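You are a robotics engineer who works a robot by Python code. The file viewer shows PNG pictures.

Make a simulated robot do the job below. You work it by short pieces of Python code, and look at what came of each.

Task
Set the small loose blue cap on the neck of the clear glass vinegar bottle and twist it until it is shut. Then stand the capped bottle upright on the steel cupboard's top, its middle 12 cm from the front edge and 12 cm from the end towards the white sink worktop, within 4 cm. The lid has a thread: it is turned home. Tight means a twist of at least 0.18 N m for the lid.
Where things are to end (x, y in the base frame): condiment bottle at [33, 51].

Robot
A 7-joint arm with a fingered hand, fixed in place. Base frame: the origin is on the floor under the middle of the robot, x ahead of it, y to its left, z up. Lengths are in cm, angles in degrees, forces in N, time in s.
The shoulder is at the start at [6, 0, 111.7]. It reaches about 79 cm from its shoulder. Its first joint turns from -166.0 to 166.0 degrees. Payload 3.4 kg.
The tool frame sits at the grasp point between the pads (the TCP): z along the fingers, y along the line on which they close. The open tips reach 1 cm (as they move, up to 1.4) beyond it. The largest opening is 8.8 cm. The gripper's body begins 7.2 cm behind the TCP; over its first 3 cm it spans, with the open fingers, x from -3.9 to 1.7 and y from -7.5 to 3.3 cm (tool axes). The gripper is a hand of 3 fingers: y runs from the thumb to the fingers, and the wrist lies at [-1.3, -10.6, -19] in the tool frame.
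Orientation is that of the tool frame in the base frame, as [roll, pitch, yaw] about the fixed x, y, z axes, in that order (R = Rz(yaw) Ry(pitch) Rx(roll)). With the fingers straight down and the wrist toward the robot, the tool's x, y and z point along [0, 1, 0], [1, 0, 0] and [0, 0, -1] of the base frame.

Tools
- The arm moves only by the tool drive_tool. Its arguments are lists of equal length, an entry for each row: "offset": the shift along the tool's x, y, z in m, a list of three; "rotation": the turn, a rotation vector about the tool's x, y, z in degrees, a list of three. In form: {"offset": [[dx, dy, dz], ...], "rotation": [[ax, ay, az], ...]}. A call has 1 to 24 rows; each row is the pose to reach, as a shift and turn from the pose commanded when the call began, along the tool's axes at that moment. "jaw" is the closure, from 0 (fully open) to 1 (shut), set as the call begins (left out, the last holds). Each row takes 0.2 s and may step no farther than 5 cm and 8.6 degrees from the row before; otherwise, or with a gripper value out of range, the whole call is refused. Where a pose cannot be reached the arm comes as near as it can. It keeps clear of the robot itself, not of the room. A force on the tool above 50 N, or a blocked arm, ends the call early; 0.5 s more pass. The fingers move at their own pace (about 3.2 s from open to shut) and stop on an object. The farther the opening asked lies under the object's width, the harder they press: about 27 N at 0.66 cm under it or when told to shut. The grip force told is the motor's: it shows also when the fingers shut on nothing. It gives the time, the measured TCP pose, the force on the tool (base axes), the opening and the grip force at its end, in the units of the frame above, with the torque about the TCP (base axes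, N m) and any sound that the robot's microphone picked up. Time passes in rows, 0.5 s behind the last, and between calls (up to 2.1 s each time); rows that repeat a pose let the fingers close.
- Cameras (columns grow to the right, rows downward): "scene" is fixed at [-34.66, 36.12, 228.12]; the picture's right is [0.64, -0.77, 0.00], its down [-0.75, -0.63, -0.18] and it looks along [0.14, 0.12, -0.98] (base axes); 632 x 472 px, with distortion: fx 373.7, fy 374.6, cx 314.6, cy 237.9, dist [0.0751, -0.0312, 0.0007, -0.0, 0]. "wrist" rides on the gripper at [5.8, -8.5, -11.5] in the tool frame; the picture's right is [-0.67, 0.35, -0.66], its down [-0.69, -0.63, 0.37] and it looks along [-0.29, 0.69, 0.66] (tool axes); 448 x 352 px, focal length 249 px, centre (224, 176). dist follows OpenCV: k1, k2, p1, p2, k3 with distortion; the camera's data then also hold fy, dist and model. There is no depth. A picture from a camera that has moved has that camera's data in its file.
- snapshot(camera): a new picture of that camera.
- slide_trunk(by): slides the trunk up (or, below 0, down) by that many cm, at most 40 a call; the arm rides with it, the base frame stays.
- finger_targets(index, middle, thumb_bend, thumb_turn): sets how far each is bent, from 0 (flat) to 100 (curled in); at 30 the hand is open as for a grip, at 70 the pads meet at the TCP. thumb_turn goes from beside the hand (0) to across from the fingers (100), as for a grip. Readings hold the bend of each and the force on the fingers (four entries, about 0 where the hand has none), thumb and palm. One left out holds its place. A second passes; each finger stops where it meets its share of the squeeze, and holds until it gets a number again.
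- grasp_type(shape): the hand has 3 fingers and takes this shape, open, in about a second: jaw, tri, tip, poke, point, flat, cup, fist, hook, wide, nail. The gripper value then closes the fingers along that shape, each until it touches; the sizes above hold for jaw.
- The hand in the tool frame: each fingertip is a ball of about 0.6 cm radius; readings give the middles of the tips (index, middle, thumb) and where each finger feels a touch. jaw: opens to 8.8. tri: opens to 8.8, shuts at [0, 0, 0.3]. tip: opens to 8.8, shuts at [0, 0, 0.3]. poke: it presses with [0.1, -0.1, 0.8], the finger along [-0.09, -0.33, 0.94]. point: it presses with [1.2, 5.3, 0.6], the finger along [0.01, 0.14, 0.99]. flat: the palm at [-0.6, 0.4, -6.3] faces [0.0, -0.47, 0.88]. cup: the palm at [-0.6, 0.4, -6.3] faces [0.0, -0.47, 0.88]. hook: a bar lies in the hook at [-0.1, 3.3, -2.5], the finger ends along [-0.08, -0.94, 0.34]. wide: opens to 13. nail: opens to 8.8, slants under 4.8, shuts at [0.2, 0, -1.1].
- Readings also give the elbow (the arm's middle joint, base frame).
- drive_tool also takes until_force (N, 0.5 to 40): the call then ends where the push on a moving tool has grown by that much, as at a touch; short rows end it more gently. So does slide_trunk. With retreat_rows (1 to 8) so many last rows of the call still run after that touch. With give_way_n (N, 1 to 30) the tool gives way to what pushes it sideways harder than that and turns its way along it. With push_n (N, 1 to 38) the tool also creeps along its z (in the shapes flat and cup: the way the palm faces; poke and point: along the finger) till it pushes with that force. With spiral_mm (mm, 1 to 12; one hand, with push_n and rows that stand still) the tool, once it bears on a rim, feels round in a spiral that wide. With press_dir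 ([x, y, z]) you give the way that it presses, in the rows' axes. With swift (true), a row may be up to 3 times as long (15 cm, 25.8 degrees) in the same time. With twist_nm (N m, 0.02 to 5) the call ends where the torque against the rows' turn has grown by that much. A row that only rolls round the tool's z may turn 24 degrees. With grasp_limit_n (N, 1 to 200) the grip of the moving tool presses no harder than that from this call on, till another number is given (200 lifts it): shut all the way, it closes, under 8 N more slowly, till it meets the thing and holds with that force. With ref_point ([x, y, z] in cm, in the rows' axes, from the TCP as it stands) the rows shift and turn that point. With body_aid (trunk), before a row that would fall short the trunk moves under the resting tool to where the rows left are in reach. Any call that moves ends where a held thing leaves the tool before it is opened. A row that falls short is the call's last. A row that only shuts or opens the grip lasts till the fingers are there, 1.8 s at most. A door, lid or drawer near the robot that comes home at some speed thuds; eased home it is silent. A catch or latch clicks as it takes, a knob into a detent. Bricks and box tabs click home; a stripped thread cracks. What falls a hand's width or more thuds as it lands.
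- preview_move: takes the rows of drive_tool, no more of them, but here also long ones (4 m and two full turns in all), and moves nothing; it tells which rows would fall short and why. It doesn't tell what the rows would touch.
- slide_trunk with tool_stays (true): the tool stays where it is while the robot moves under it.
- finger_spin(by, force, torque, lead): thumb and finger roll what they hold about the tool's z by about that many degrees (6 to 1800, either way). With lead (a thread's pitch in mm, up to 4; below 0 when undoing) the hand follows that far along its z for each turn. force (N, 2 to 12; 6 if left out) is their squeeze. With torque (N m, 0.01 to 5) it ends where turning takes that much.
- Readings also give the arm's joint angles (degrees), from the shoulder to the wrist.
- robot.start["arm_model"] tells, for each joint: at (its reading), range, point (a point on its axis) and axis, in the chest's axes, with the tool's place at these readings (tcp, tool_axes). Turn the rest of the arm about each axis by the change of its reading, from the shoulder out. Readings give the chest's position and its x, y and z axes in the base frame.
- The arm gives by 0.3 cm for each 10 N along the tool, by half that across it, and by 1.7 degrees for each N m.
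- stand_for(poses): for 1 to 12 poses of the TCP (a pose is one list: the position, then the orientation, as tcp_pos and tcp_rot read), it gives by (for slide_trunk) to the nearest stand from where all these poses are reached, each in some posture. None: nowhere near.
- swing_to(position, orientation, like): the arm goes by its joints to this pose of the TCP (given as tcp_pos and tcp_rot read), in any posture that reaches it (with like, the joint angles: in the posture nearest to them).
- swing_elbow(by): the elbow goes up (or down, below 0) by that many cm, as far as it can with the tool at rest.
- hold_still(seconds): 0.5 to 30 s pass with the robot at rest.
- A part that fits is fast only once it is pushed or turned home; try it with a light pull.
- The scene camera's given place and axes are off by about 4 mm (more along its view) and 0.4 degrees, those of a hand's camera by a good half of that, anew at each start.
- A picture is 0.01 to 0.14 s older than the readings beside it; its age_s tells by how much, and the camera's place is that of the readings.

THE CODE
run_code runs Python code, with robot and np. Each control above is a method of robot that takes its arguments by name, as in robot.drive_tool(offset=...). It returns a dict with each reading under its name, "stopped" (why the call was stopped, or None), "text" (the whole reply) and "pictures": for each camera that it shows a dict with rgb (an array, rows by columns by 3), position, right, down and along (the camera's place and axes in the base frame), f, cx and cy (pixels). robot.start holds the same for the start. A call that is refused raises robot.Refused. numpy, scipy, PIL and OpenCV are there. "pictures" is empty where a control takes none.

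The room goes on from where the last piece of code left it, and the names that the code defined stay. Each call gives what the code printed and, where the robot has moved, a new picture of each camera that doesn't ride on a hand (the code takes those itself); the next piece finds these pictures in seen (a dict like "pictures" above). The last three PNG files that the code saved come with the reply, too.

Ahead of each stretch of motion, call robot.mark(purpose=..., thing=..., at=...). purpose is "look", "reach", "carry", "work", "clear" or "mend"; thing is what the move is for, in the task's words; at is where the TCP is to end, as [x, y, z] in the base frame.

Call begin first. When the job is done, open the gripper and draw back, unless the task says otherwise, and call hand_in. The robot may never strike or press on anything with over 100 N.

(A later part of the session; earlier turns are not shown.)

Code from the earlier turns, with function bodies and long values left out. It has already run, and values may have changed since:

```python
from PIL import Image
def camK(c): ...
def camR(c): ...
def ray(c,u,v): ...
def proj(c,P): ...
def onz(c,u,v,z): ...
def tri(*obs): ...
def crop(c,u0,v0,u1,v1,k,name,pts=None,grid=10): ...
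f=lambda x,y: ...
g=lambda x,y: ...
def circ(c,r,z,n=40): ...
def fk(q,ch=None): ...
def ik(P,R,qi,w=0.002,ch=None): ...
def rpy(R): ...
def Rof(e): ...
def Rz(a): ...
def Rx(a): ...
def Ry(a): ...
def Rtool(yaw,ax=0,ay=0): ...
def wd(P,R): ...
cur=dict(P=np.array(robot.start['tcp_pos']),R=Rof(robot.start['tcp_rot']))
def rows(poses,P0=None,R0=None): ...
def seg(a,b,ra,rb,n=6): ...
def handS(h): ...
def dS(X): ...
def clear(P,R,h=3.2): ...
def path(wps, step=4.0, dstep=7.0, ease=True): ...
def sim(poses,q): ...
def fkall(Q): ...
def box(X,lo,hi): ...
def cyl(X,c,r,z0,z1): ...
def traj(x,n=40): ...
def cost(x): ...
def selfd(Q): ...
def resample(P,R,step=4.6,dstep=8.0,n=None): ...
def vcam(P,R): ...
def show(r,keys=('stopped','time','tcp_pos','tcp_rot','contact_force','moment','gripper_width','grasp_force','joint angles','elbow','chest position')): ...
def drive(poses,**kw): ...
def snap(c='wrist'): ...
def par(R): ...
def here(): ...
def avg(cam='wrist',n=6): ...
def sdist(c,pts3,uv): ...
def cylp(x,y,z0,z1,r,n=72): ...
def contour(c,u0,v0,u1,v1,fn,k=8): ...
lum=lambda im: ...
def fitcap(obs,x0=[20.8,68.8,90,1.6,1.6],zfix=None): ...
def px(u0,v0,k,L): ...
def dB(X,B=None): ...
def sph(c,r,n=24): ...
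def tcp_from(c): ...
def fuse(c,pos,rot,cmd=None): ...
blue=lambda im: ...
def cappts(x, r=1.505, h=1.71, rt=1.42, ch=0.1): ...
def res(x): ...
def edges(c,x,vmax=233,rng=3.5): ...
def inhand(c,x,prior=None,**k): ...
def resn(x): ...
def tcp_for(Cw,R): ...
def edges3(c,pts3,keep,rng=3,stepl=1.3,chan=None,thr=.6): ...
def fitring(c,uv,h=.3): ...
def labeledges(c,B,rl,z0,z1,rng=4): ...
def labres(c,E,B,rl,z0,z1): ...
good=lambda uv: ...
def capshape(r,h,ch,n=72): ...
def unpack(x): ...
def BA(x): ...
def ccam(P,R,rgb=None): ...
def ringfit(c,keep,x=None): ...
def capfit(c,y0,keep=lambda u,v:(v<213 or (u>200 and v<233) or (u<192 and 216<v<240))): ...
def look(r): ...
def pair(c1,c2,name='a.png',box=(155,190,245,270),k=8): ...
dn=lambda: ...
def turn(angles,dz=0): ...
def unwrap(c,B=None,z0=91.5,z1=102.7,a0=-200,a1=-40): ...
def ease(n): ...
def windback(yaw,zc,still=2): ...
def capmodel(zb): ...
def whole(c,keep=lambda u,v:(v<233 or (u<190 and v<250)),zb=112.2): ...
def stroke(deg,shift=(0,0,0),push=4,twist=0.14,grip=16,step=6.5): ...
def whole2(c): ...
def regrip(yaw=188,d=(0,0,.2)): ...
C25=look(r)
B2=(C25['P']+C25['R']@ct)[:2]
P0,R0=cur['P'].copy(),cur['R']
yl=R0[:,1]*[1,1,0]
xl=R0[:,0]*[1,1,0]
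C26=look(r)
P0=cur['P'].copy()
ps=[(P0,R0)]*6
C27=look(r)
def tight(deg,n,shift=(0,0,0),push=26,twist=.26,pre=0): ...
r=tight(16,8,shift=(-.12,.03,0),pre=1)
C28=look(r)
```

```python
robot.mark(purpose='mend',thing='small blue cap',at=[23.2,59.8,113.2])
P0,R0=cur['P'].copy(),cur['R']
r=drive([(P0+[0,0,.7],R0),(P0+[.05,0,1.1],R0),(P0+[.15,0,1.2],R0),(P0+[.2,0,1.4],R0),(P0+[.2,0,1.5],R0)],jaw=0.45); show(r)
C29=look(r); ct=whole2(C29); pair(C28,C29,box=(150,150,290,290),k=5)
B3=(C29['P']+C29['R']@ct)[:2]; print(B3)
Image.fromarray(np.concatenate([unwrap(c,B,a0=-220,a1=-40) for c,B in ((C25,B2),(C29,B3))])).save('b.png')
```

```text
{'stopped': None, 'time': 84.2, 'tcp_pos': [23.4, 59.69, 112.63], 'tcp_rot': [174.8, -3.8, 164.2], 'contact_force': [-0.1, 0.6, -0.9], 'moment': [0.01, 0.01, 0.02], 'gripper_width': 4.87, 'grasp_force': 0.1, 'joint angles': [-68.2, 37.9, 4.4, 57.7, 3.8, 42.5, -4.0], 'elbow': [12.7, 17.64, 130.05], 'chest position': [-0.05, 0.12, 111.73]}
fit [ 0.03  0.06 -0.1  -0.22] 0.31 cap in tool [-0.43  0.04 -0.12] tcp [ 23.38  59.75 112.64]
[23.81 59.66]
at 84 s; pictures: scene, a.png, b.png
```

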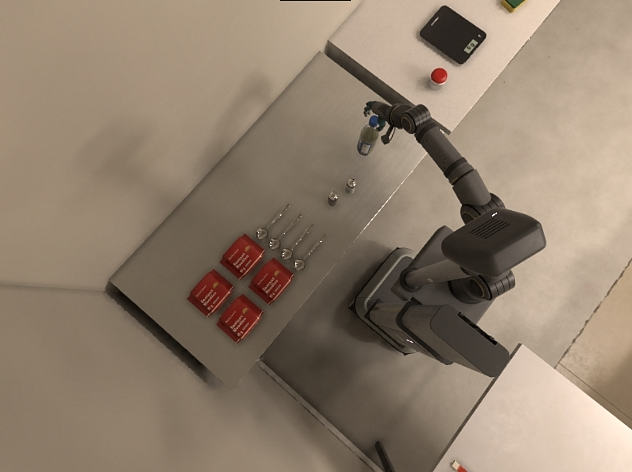

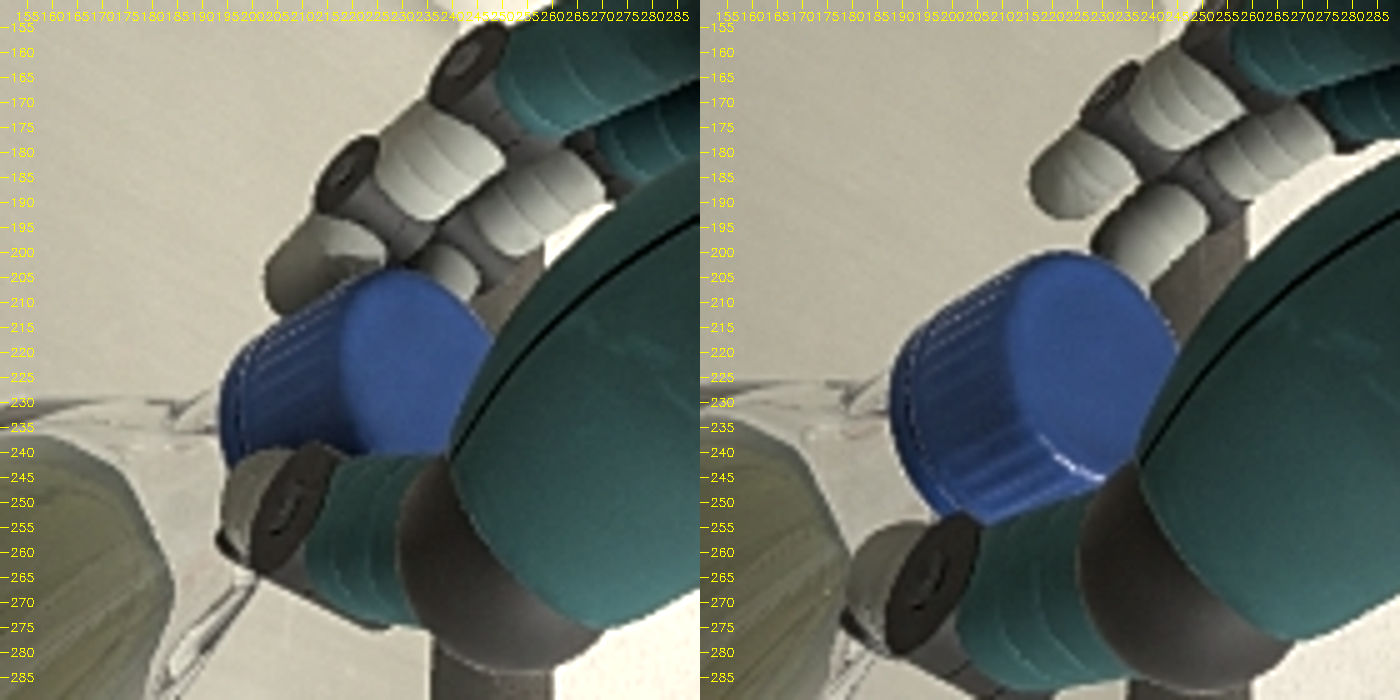

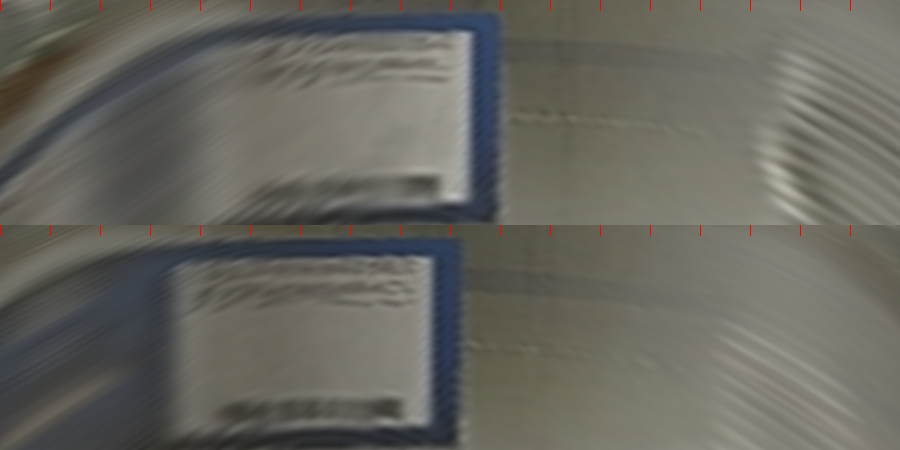

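```python
Rn=Rtool(172,-2,0)
Ct=np.array([-.15,.2,.75])   # cap top centre in the tool frame, as the camera measures it
dP=np.r_[B3,113.74+.75]-Rn@Ct-C29['P']; print(dP,wd(C29['P']+dP,Rn))
P0=cur['P'].copy(); a=par(cur['R']); b=np.array([172,-2,0])
ps=[(P0+dP*s_,Rtool(*(a+(b-a)*s_))) for s_ in ease(5)]
robot.mark(purpose='work',thing='small blue cap',at=(C29['P']+dP-[0,0,.8]).round(1).tolist())
print(robot.preview_move(**rows(ps))['text'])
r=drive(ps,jaw=0.55); show(r)
C30=look(r); ct=whole2(C30)
r=drive([ps[-1]],jaw=0.858); show(r); print(r['fingertips'])
C31=look(r); pair(C30,C31,box=(140,160,280,300),k=5)
```

```text
[ 0.25 -0.3   2.59] 55.72506392736795
every row is in reach
fingertips at the last pose, as now bent (base frame): [[23.6, 62.7, 115.0], [25.0, 62.4, 115.0], [23.3, 56.5, 115.0]]
{'stopped': None, 'time': 85.7, 'tcp_pos': [23.79, 59.48, 115.27], 'tcp_rot': [177.8, 0.1, 172.1], 'contact_force': [0.5, 0.3, 0.3], 'moment': [0.01, 0.05, 0.01], 'gripper_width': 3.9, 'grasp_force': 0.0, 'joint angles': [-67.1, 43.1, 6.8, 43.1, 3.2, 55.4, -12.5], 'elbow': [13.56, 18.72, 128.42], 'chest position': [-0.05, 0.13, 111.73]}
fit [ 0.08  0.12 -0.1  -0.15] 0.21 cap in tool [-0.13  0.1   2.48] tcp [ 23.69  59.55 115.28]
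{'stopped': None, 'time': 87.1, 'tcp_pos': [23.79, 59.47, 115.27], 'tcp_rot': [178.0, 0.2, 172.0], 'contact_force': [0.2, -0.8, 0.1], 'moment': [0.0, -0.04, -0.02], 'gripper_width': 1.09, 'grasp_force': 0.1, 'joint angles': [-67.1, 43.1, 6.8, 43.1, 3.2, 55.4, -12.6], 'elbow': [13.56, 18.72, 128.42], 'chest position': [-0.05, 0.13, 111.73]}
[[0.43, 0.93, 0.35], [-0.91, 1.02, 0.26], [-0.04, -0.92, 0.07]]
at 87 s; pictures: scene, a.png
```

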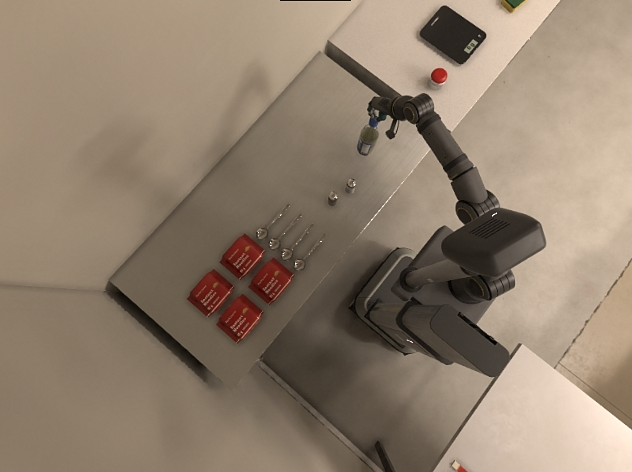

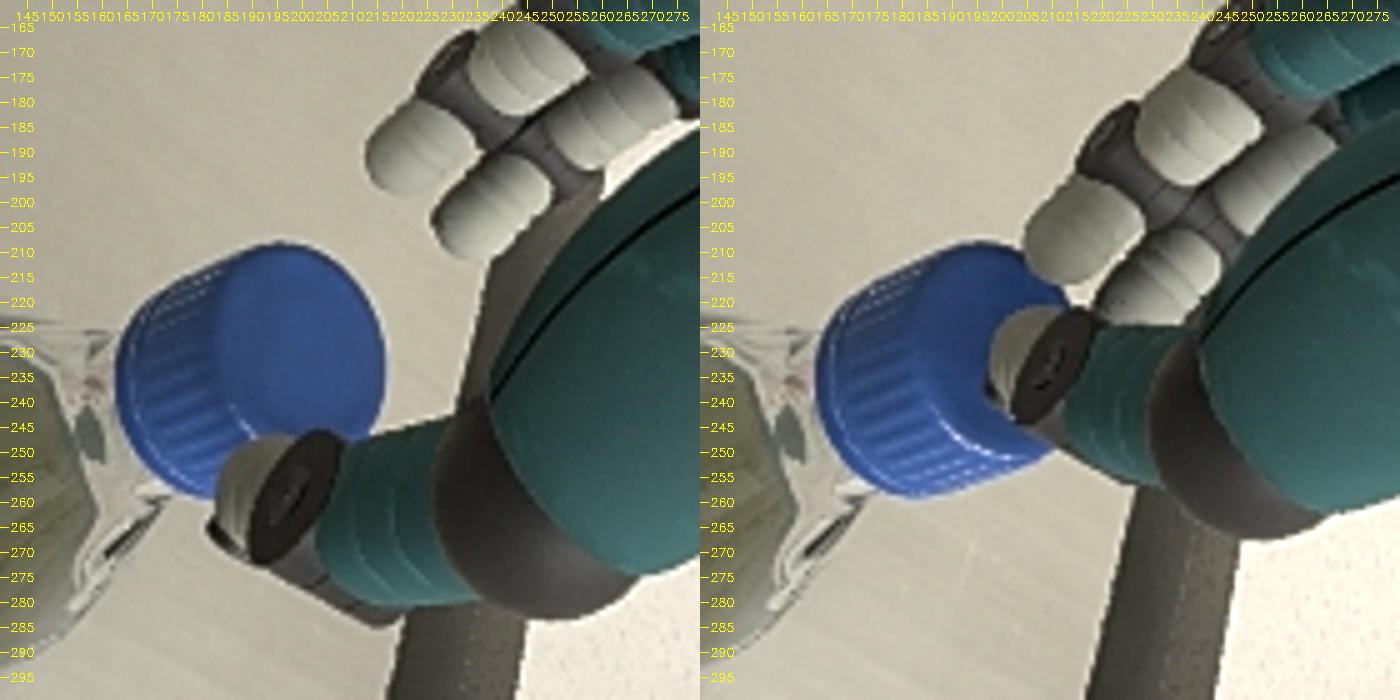

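```python
P0,R0=cur['P'].copy(),cur['R']; yl=R0[:,1]*[1,1,0]; xl=R0[:,0]*[1,1,0]
r=drive([(P0+[0,0,-.45],R0)]); show(r); print(r['fingertips'],r['bend'])
C32=look(r); pair(C31,C32,box=(140,160,280,300),k=5)
```

```text
{'stopped': None, 'time': 87.9, 'tcp_pos': [23.84, 59.53, 114.84], 'tcp_rot': [178.0, 0.2, 172.0], 'contact_force': [0.4, 0.3, 0.3], 'moment': [-0.07, -0.01, 0.01], 'gripper_width': 1.2, 'grasp_force': 0.1, 'joint angles': [-67.0, 42.9, 6.8, 44.3, 3.2, 54.5, -12.7], 'elbow': [13.56, 18.72, 128.42], 'chest position': [-0.04, 0.13, 111.73]}
[[0.45, 1.2, 0.31], [-0.84, 1.13, 0.28], [0.0, -1.26, 0.35]] [65.0, 64.0, 64.0, 100.0]
at 88 s; pictures: scene, a.png
```

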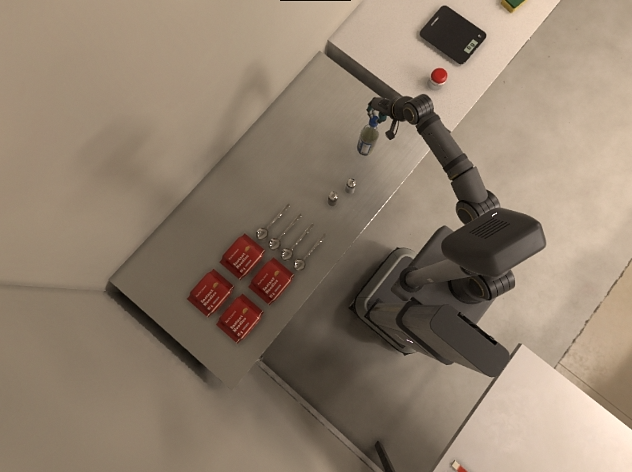

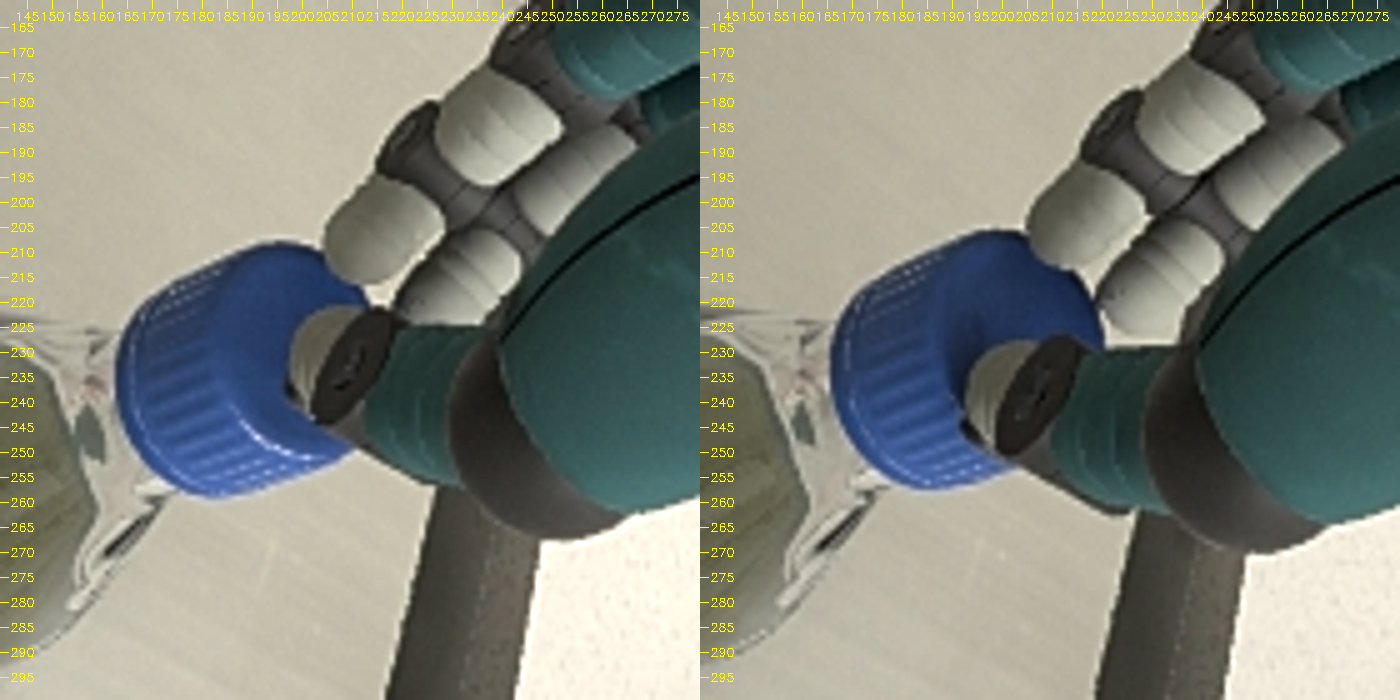

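```python
def press(n,push,shift=(0,0,0)):
    P0,R0=cur['P']+np.array(shift),cur['R']
    r=drive([(P0,R0)]*n,push_n=push,press_dir=dn()); cur['R']=R0; cur['P'][:2]=P0[:2]; return r
r=press(6,16,shift=-yl*.06); print(r['text'])
C33=look(r); pair(C32,C33,box=(140,160,280,300),k=5)
```

```text
time: 89.3
tcp_pos: [23.79, 59.23, 114.81]
tcp_rot: [177.7, 0.0, 171.9]
contact_force: [-0.5, -0.4, 17.1]
mean force: [-0.19, -1.63, 14.63]
moment: [-0.25, 0.11, -0.04]
gripper_width: 1.05
grasp_force: 0.0
shape: jaw
bend: [65.0, 64.0, 66.0, 100.0]
finger forces: [0.0, 0.1, 0.0, 0.1, 17.4, 0.0]
fingertips: [[0.45, 1.2, 0.31], [-0.84, 1.13, 0.28], [-0.06, -1.03, 0.22]]
touch: [-, -, [0.34, -1.38, 1.0]]
joint angles: [-66.7, 42.4, 7.0, 45.6, 3.5, 53.6, -12.8]
elbow: [13.47, 18.61, 128.58]
joints allow a turn about the tool's z of: [50.0, -20.0]
trunk travel left (down, up): [-59.0, 0.0]
chest position: [-0.12, -0.05, 111.65]
chest axes: [[1.0, 0.0, 0.0013], [0.0, 1.0, 0.0002], [-0.0013, -0.0002, 1.0]]
at 89 s; pictures: scene, a.png
```

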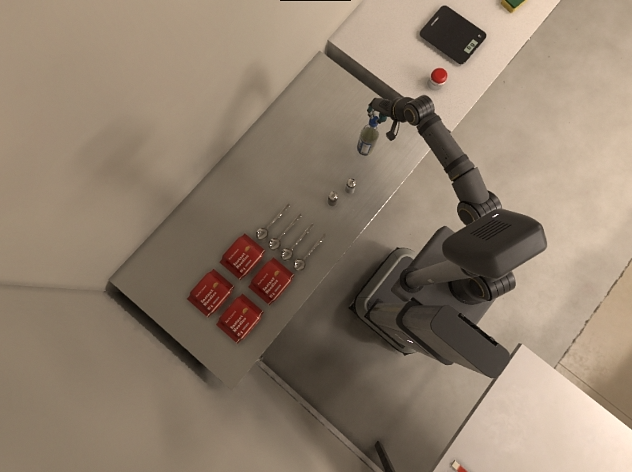

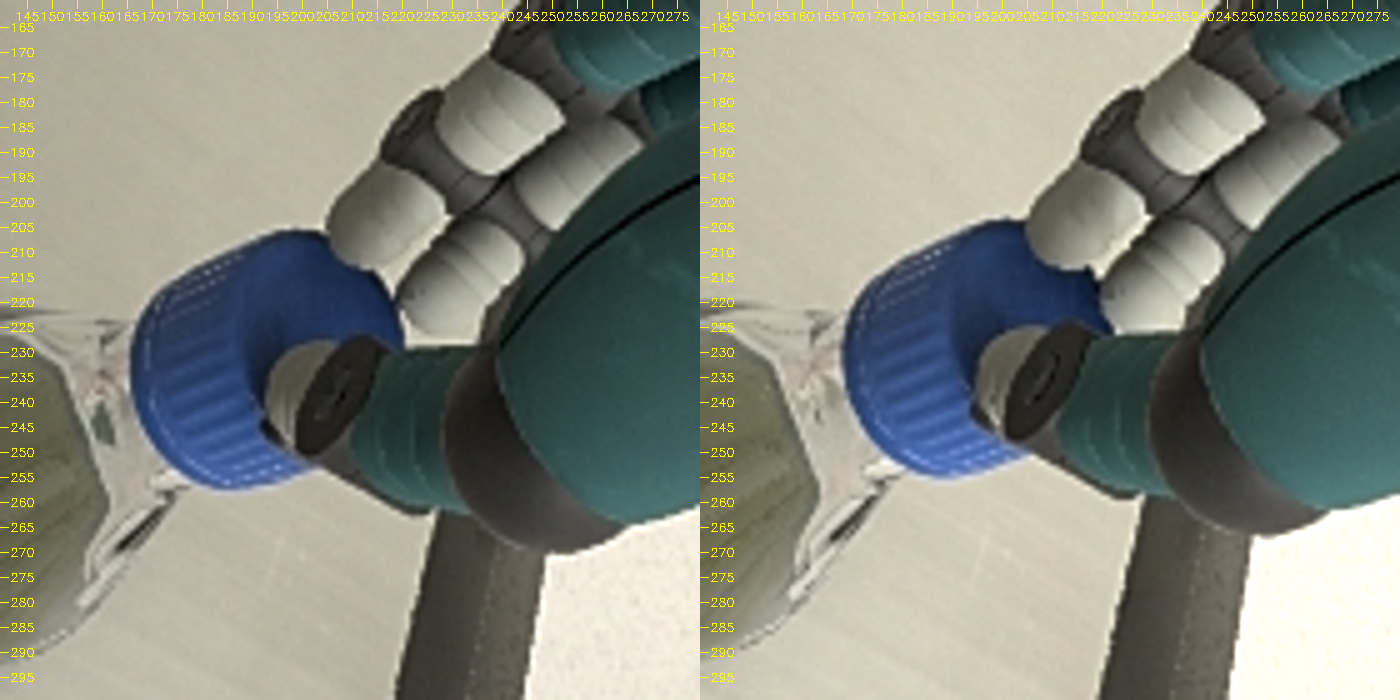

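```python
B3=(C30['P']+C30['R']@ct)[:2]-.17*C30['R'][:2,1]; print('bottle',B3)
P0,R0=cur['P'].copy(),cur['R']
r=drive([(P0+[0,0,.8],R0),(P0+[0,0,1.4],R0)]); show(r)
C34=look(r); ct=whole2(C34)
AXL,AYL=-6,8; Rn=Rtool(188,AXL,AYL)
Pt=np.r_[B3,112.8]-Rn@np.array([-.1,-.35,.45]); dP=Pt-C34['P']; print(Pt,dP,wd(Pt,Rn))
robot.mark(purpose='work',thing='small blue cap',at=Pt.round(1).tolist())
P0=cur['P'].copy(); a=par(cur['R']); b=np.array([188,AXL,AYL]); n=9
ps=[]
for i,s_ in enumerate(ease(n)):
    z_=np.clip((i-3)/5,0,1); ps.append((P0+dP*[s_,s_,z_],Rtool(*(a+(b-a)*s_))))
print([float(round(wd(P-P0+C34['P'],R),1)) for P,R in ps]); t=robot.preview_move(**rows(ps))['text']; print(t)
if t.startswith('every') and abs(r['contact_force'][2])<2:
    r=drive(ps,jaw=0.5); show(r)
    C35=look(r); ct=whole2(C35); pair(C34,C35,box=(140,160,280,300),k=5)
```

```text
bottle [23.83 59.55]
{'stopped': None, 'time': 90.3, 'tcp_pos': [23.79, 59.46, 115.16], 'tcp_rot': [178.0, -0.1, 171.9], 'contact_force': [0.4, 0.8, -0.2], 'moment': [0.01, 0.01, -0.03], 'gripper_width': 1.34, 'grasp_force': 0.0, 'joint angles': [-66.8, 43.0, 7.0, 43.4, 3.3, 55.4, -12.7], 'elbow': [13.71, 18.81, 128.31], 'chest position': [-0.21, 0.15, 111.62]}
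fit [ 0.07  0.12 -0.1  -0.17] 0.25 cap in tool [0.01 0.2  2.42] tcp [ 23.81  59.43 115.19]
[ 23.75  59.84 113.29] [-0.07  0.41 -1.89] 56.66512282306693
[55.8, 55.8, 55.9, 56.1, 56.2, 56.3, 56.4, 56.6, 56.7]
every row is in reach
fingertips at the last pose, as now bent (base frame): [[23.0, 61.0, 113.2], [24.3, 61.3, 113.0], [23.8, 58.5, 112.8]]
{'stopped': None, 'time': 92.8, 'tcp_pos': [23.73, 59.87, 113.3], 'tcp_rot': [173.6, -8.0, -171.1], 'contact_force': [-0.3, 0.5, -0.1], 'moment': [-0.01, -0.01, -0.03], 'gripper_width': 4.36, 'grasp_force': 0.1, 'joint angles': [-57.1, 52.0, 19.6, 35.5, 14.6, 60.7, -34.3], 'elbow': [17.14, 19.61, 125.18], 'chest position': [-0.19, 0.15, 111.63]}
fit [-0.01  0.1  -0.1  -0.14] 0.28 cap in tool [-0.06 -0.21  0.44] tcp [ 23.74  59.85 113.27]
at 93 s; pictures: scene, a.png
```

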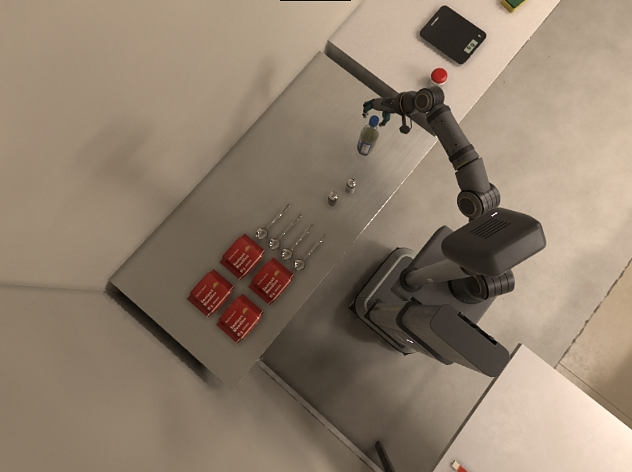

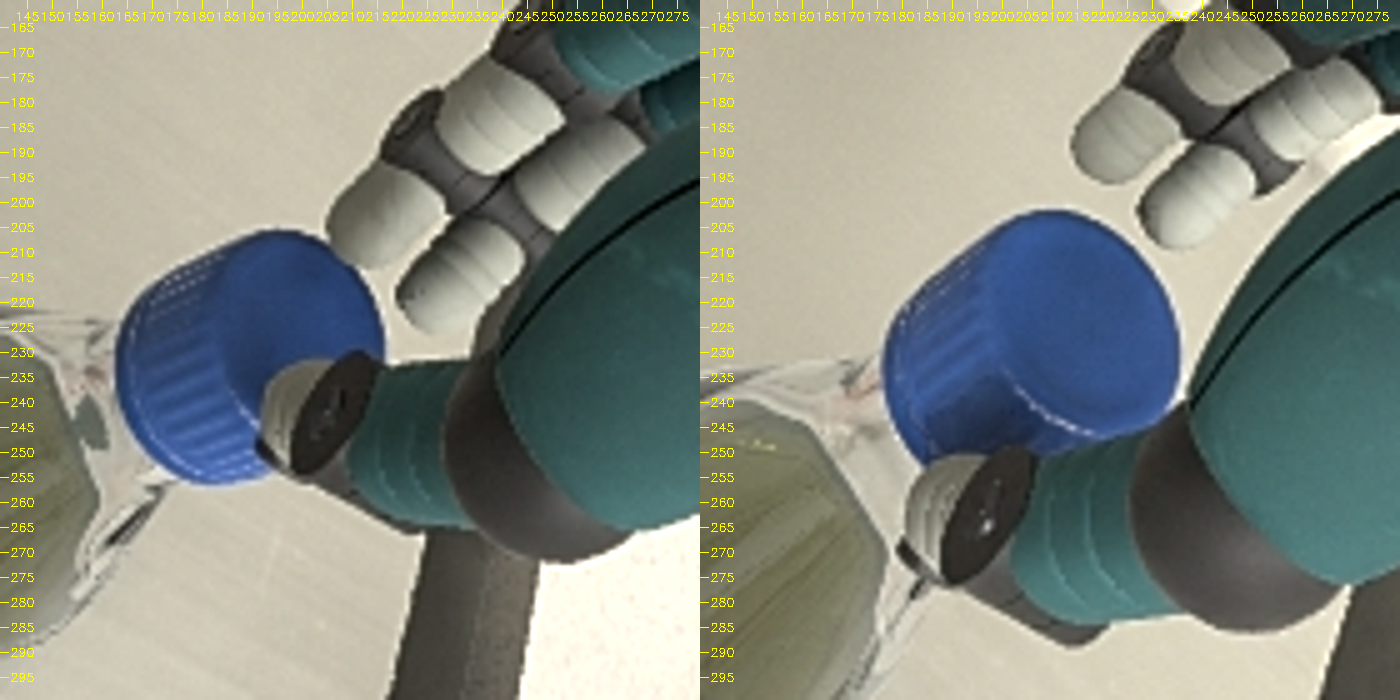

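```python
P0,R0=cur['P'].copy(),cur['R']; yl=R0[:,1]*[1,1,0]; xl=R0[:,0]*[1,1,0]
def brief(r): print({k:r.get(k) for k in ('stopped','time','tcp_pos','tcp_rot','contact_force','mean force','moment','gripper_width','grasp_force','bend','finger forces','fingertips','touch','sound')})
r=drive([(P0,R0)]*3,jaw=1.0); brief(r)
r=press(5,17,shift=yl*.05); brief(r); C36=look(r); whole2(C36)
Cc=np.array([-.15,0.0,.25])
if r['grasp_force']>15 and np.linalg.norm(r['mean force'][:2])<1.8:
    r=tight(24,8,push=17,twist=.13); print(r['text'])
C37=look(r); whole2(C37); pair(C36,C37,box=(150,150,290,290),k=5)
Image.fromarray(np.concatenate([unwrap(c,B3+[0,.15],a0=-220,a1=-40) for c in (C35,C36,C37)])).save('b.png')
```

```text
{'stopped': None, 'time': 94.9, 'tcp_pos': [23.76, 59.88, 113.33], 'tcp_rot': [173.8, -7.9, -171.2], 'contact_force': [-0.3, -0.9, -0.4], 'mean force': [-0.05, -0.01, 0.02], 'moment': [-0.05, 0.0, -0.05], 'gripper_width': 1.53, 'grasp_force': 27.2, 'bend': [63.0, 65.0, 55.0, 100.0], 'finger forces': [17.6, 8.2, 0.0, 0.0, 25.9, 0.0], 'fingertips': [[0.63, 1.32, 0.37], [-0.95, 1.08, 0.29], [0.08, -2.28, 0.18]], 'touch': [[0.57, 1.18, 0.29], [-0.77, 0.96, 0.26], [0.13, -2.1, 0.34]], 'sound': None}
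{'stopped': None, 'time': 96.1, 'tcp_pos': [23.75, 59.81, 113.06], 'tcp_rot': [173.3, -8.0, -171.1], 'contact_force': [1.6, 0.9, 17.2], 'mean force': [1.33, 1.39, 13.54], 'moment': [-0.12, 0.02, -0.02], 'gripper_width': 1.53, 'grasp_force': 27.0, 'bend': [63.0, 65.0, 55.0, 100.0], 'finger forces': [19.8, 9.9, 0.0, 0.0, 28.8, 0.0], 'fingertips': [[0.69, 1.34, 0.35], [-0.93, 1.22, 0.37], [0.08, -2.28, 0.18]], 'touch': [[0.65, 1.13, 0.33], [-0.72, 0.9, 0.29], [0.06, -2.05, 0.31]], 'sound': None}
fit [-0.18  0.01 -0.1  -0.17] 0.29 cap in tool [ 0.14 -0.2   0.27] tcp [ 23.74  59.8  113.05]
fit [-0.18  0.01 -0.1  -0.17] 0.29 cap in tool [ 0.14 -0.2   0.27] tcp [ 23.74  59.8  113.05]
at 96 s; pictures: scene, a.png, b.png
```

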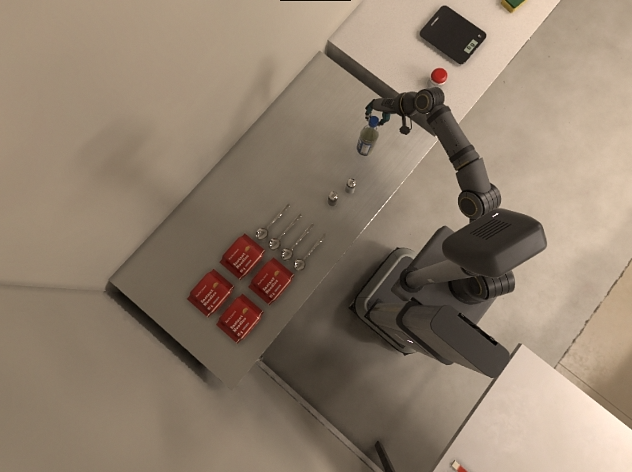

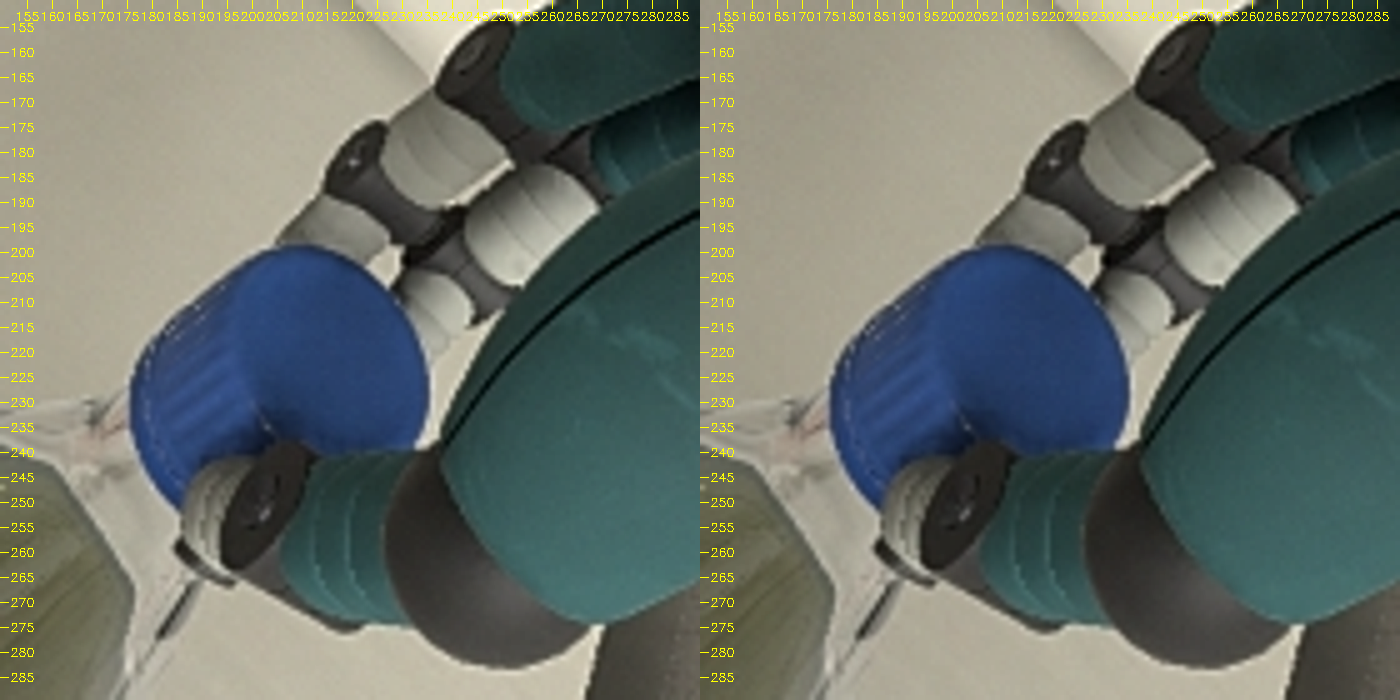

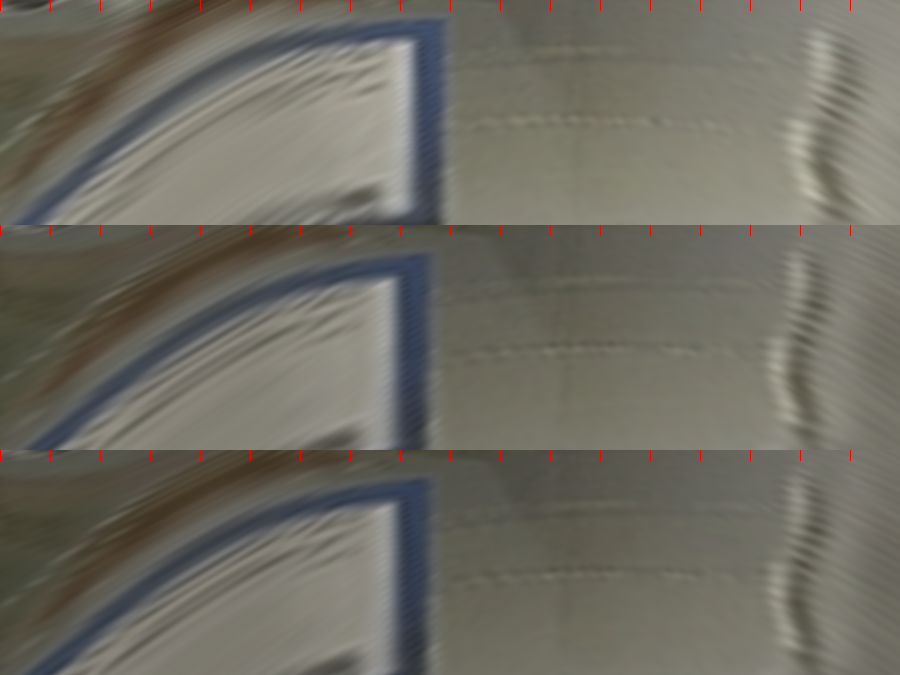

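```python
Cc=np.array([-.05,-.4,.25])
r=tight(24,8,shift=(.05,.08,0),push=17,twist=.13); print(r['text'])
C37=look(r); whole2(C37); pair(C36,C37,box=(150,150,290,290),k=5)
Image.fromarray(np.concatenate([unwrap(c,B3+[0,.15],a0=-220,a1=-40) for c in (C35,C36,C37)])).save('b.png')
```

```text
time: 97.7
tcp_pos: [23.89, 60.1, 113.21]
tcp_rot: [173.6, -7.9, 179.2]
contact_force: [0.3, -1.0, 3.7]
moment: [-0.08, -0.04, 0.05]
gripper_width: 1.56
grasp_force: 26.5
shape: jaw
bend: [63.0, 65.0, 55.0, 100.0]
finger forces: [19.5, 8.4, 0.1, 0.1, 28.6, 0.1]
fingertips: [[0.63, 1.34, 0.36], [-0.94, 1.07, 0.27], [0.12, -2.27, 0.18]]
touch: [[0.48, 1.14, 0.31], [-0.64, 0.93, 0.33], [0.09, -1.93, 0.27]]
joint angles: [-58.3, 45.1, 16.1, 46.9, 13.1, 51.2, -24.9]
elbow: [15.9, 18.25, 127.83]
joints allow a turn about the tool's z of: [60.0, -20.0]
trunk travel left (down, up): [-59.0, 0.0]
chest position: [-0.04, 0.15, 111.68]
chest axes: [[1.0, -0.0001, 0.0005], [0.0001, 1.0, -0.0011], [-0.0005, 0.0011, 1.0]]
stopped in row 5: the torque grew by the amount asked; the commanded pose is now the measured one
fit [-0.14  0.23 -0.1  -0.16] 0.28 cap in tool [ 0.13 -0.23  0.39] tcp [ 23.82  60.01 113.19]
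at 98 s; pictures: scene, a.png, b.png
```

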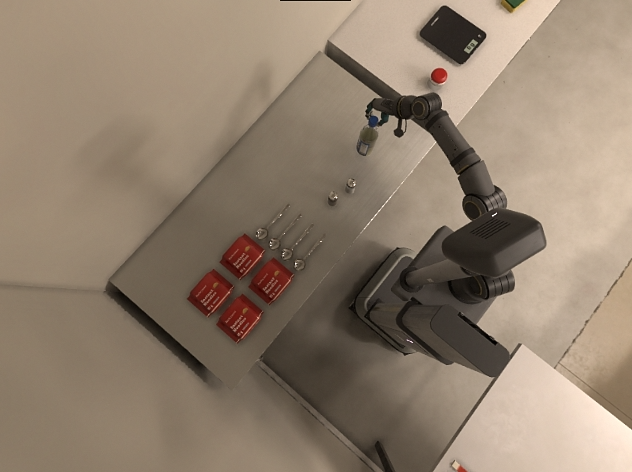

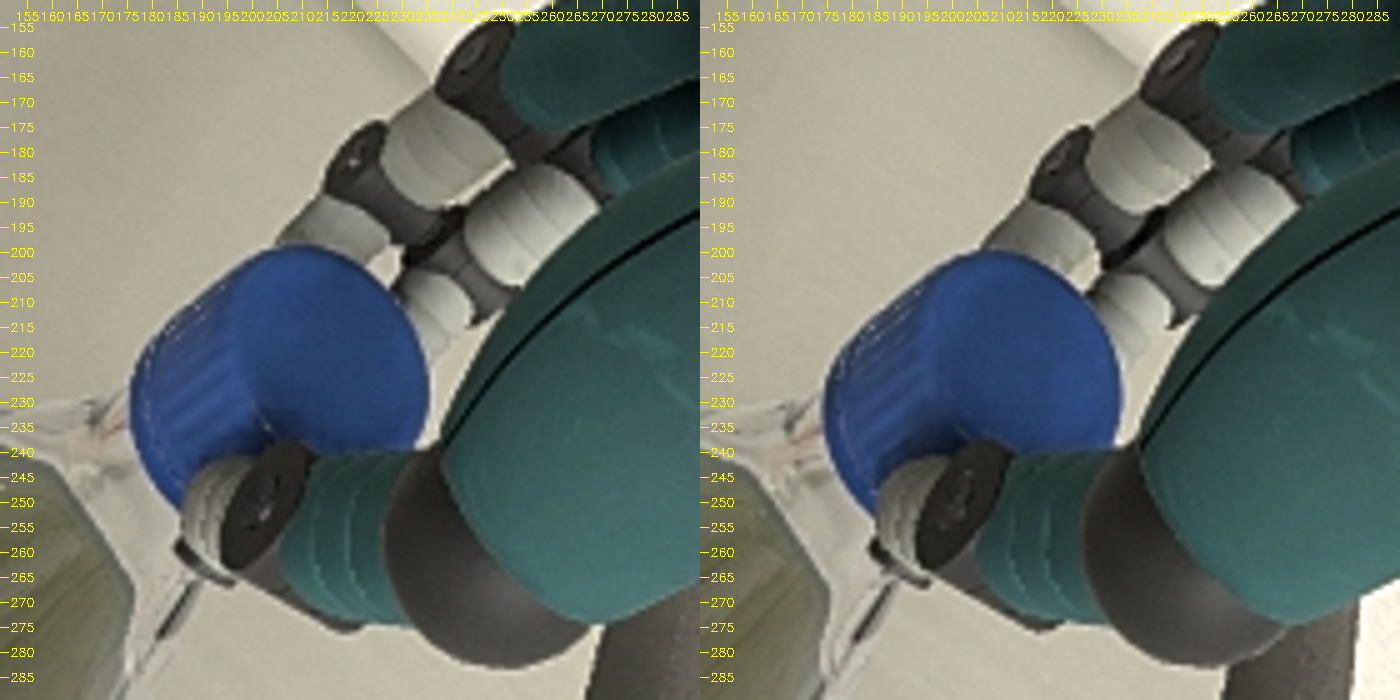

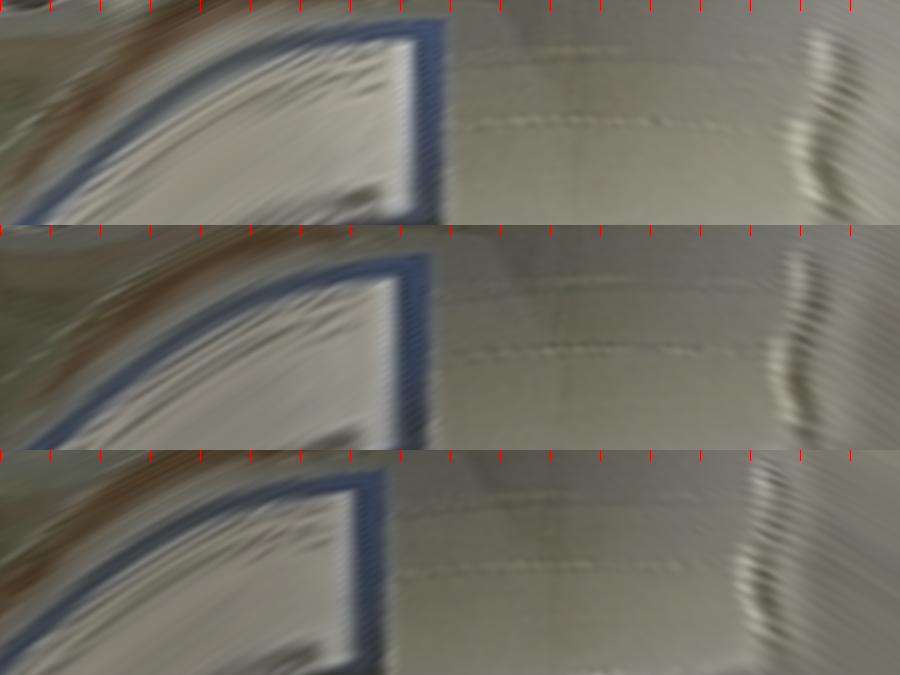

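```python
r=press(4,20); brief(r); C38=look(r); whole2(C38)
F=np.array(r['contact_force'][:2])*.5+np.array(r['mean force'][:2])*.5
r=tight(27,9,shift=(*(F*.04),0),push=20,twist=.22); print(r['text'])
C39=look(r); ct=whole2(C39); pair(C38,C39,box=(150,150,290,290),k=5)
Image.fromarray(np.concatenate([unwrap(c,(c['P']+c['R']@ct)[:2],a0=-250,a1=-70) for c in (C37,C38,C39)])).save('b.png')
```

```text
{'stopped': None, 'time': 98.9, 'tcp_pos': [23.77, 60.03, 112.96], 'tcp_rot': [173.0, -8.2, 179.1], 'contact_force': [1.6, -0.6, 19.1], 'mean force': [1.04, -0.01, 13.31], 'moment': [-0.15, 0.0, 0.03], 'gripper_width': 1.57, 'grasp_force': 27.1, 'bend': [63.0, 66.0, 55.0, 100.0], 'finger forces': [20.1, 10.3, 0.0, 0.0, 29.8, 0.0], 'fingertips': [[0.63, 1.34, 0.36], [-0.94, 1.07, 0.27], [0.18, -2.25, 0.16]], 'touch': [[0.66, 1.06, 0.3], [-0.7, 0.88, 0.37], [0.21, -1.99, 0.32]], 'sound': None}
fit [-0.27  0.12 -0.1  -0.19] 0.3 cap in tool [ 0.23 -0.28  0.2 ] tcp [ 23.76  59.97 112.95]
time: 101.4
tcp_pos: [23.87, 59.92, 112.95]
tcp_rot: [172.9, -8.1, 152.3]
contact_force: [-0.8, 1.2, 19.5]
moment: [-0.1, 0.03, 0.12]
gripper_width: 1.68
grasp_force: 26.6
shape: jaw
bend: [64.0, 63.0, 60.0, 100.0]
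finger forces: [18.6, 12.1, 0.0, 0.1, 28.9, 0.1]
fingertips: [[0.68, 1.33, 0.35], [-0.75, 1.47, 0.4], [-0.76, -2.06, 0.11]]
touch: [[0.6, 1.14, 0.26], [-0.75, 1.17, 0.32], [-0.64, -1.77, 0.21]]
joint angles: [-73.5, 36.0, -2.9, 61.4, 1.2, 38.1, 12.4]
elbow: [11.51, 17.33, 130.77]
joints allow a turn about the tool's z of: [50.0, -50.0]
trunk travel left (down, up): [-59.0, 0.0]
chest position: [-0.15, -0.02, 111.7]
chest axes: [[1.0, 0.0, 0.0015], [0.0, 1.0, 0.0], [-0.0015, 0.0, 1.0]]
fit [ 0.03  0.17 -0.1  -0.21] 0.36 cap in tool [-0.08 -0.15  0.16] tcp [ 23.82  59.91 112.92]
at 101 s; pictures: scene, a.png, b.png
```

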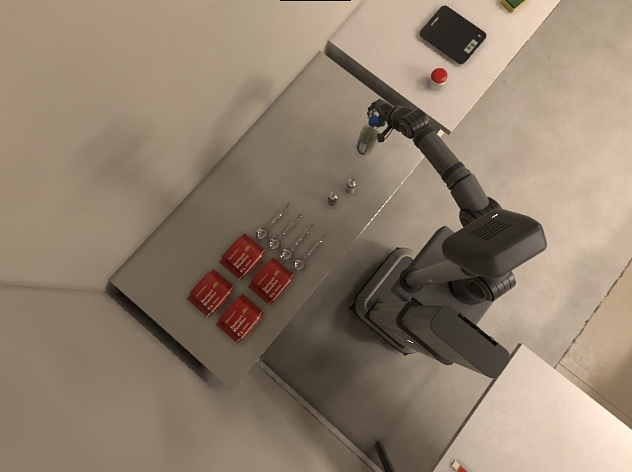

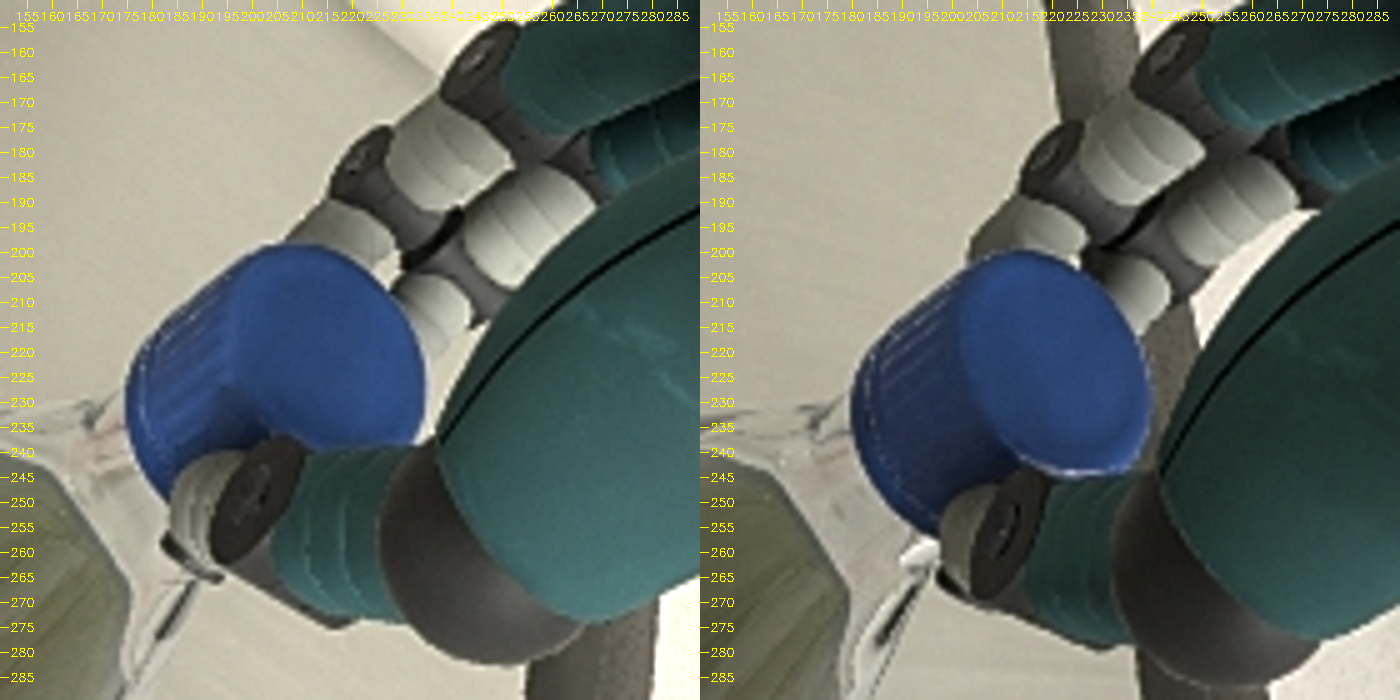

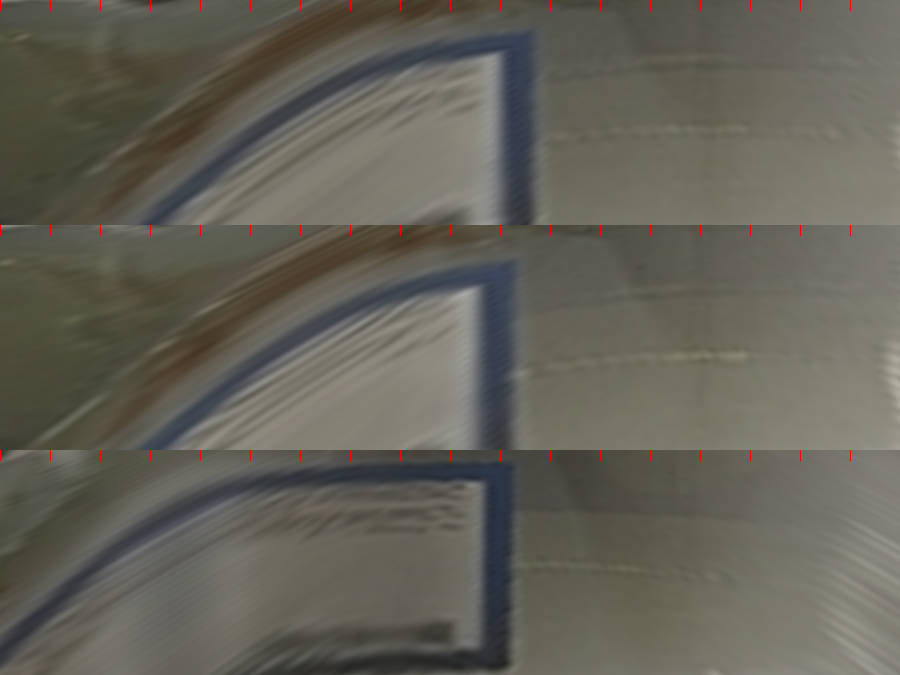

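```python
P0,R0=cur['P'].copy(),cur['R']; yl=R0[:,1]*[1,1,0]; xl=R0[:,0]*[1,1,0]
r=drive([(P0+[0,0,z],R0) for z in (.7,1.05,1.15,1.3,1.4)],jaw=0.5); brief(r)
r=robot.finger_targets(thumb_turn=96); brief(r)
C40=look(r); ct=whole2(C40); pair(C39,C40,box=(150,150,290,290),k=5)
B4=(C40['P']+C40['R']@ct)[:2]
Image.fromarray(np.concatenate([unwrap(c,B4,a0=-250,a1=-70) for c in (C39,C40)])).save('b.png')
```

```text
{'stopped': None, 'time': 102.8, 'tcp_pos': [23.94, 60.08, 113.22], 'tcp_rot': [173.5, -8.1, 152.0], 'contact_force': [-0.3, 0.2, -0.3], 'mean force': None, 'moment': [0.01, -0.03, 0.04], 'gripper_width': 4.34, 'grasp_force': 0.1, 'bend': [49.0, 50.0, 49.0, 100.0], 'finger forces': [0.1, 0.0, 0.0, 0.1, 0.0, 0.1], 'fingertips': [[0.65, 2.8, 0.44], [-0.89, 2.8, 0.38], [-0.07, -2.93, 0.31]], 'touch': None, 'sound': None}
{'stopped': None, 'time': 103.7, 'tcp_pos': [23.92, 60.1, 113.2], 'tcp_rot': [173.5, -8.1, 152.0], 'contact_force': [-0.3, 0.4, -0.2], 'mean force': [0.18, -0.17, -0.45], 'moment': [0.03, -0.01, 0.01], 'gripper_width': 4.2, 'grasp_force': 0.0, 'bend': [49.0, 50.0, 51.0, 97.0], 'finger forces': [0.0, 0.0, 0.1, 0.1, 0.0, 0.0], 'fingertips': [[0.65, 2.8, 0.44], [-0.91, 2.79, 0.27], [0.4, -2.94, 0.26]], 'touch': None, 'sound': None}
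fit [-0.01  0.2  -0.1  -0.23] 0.23 cap in tool [-0.02 -0.32  0.42] tcp [ 23.93  60.01 113.17]
at 104 s; pictures: scene, a.png, b.png
```

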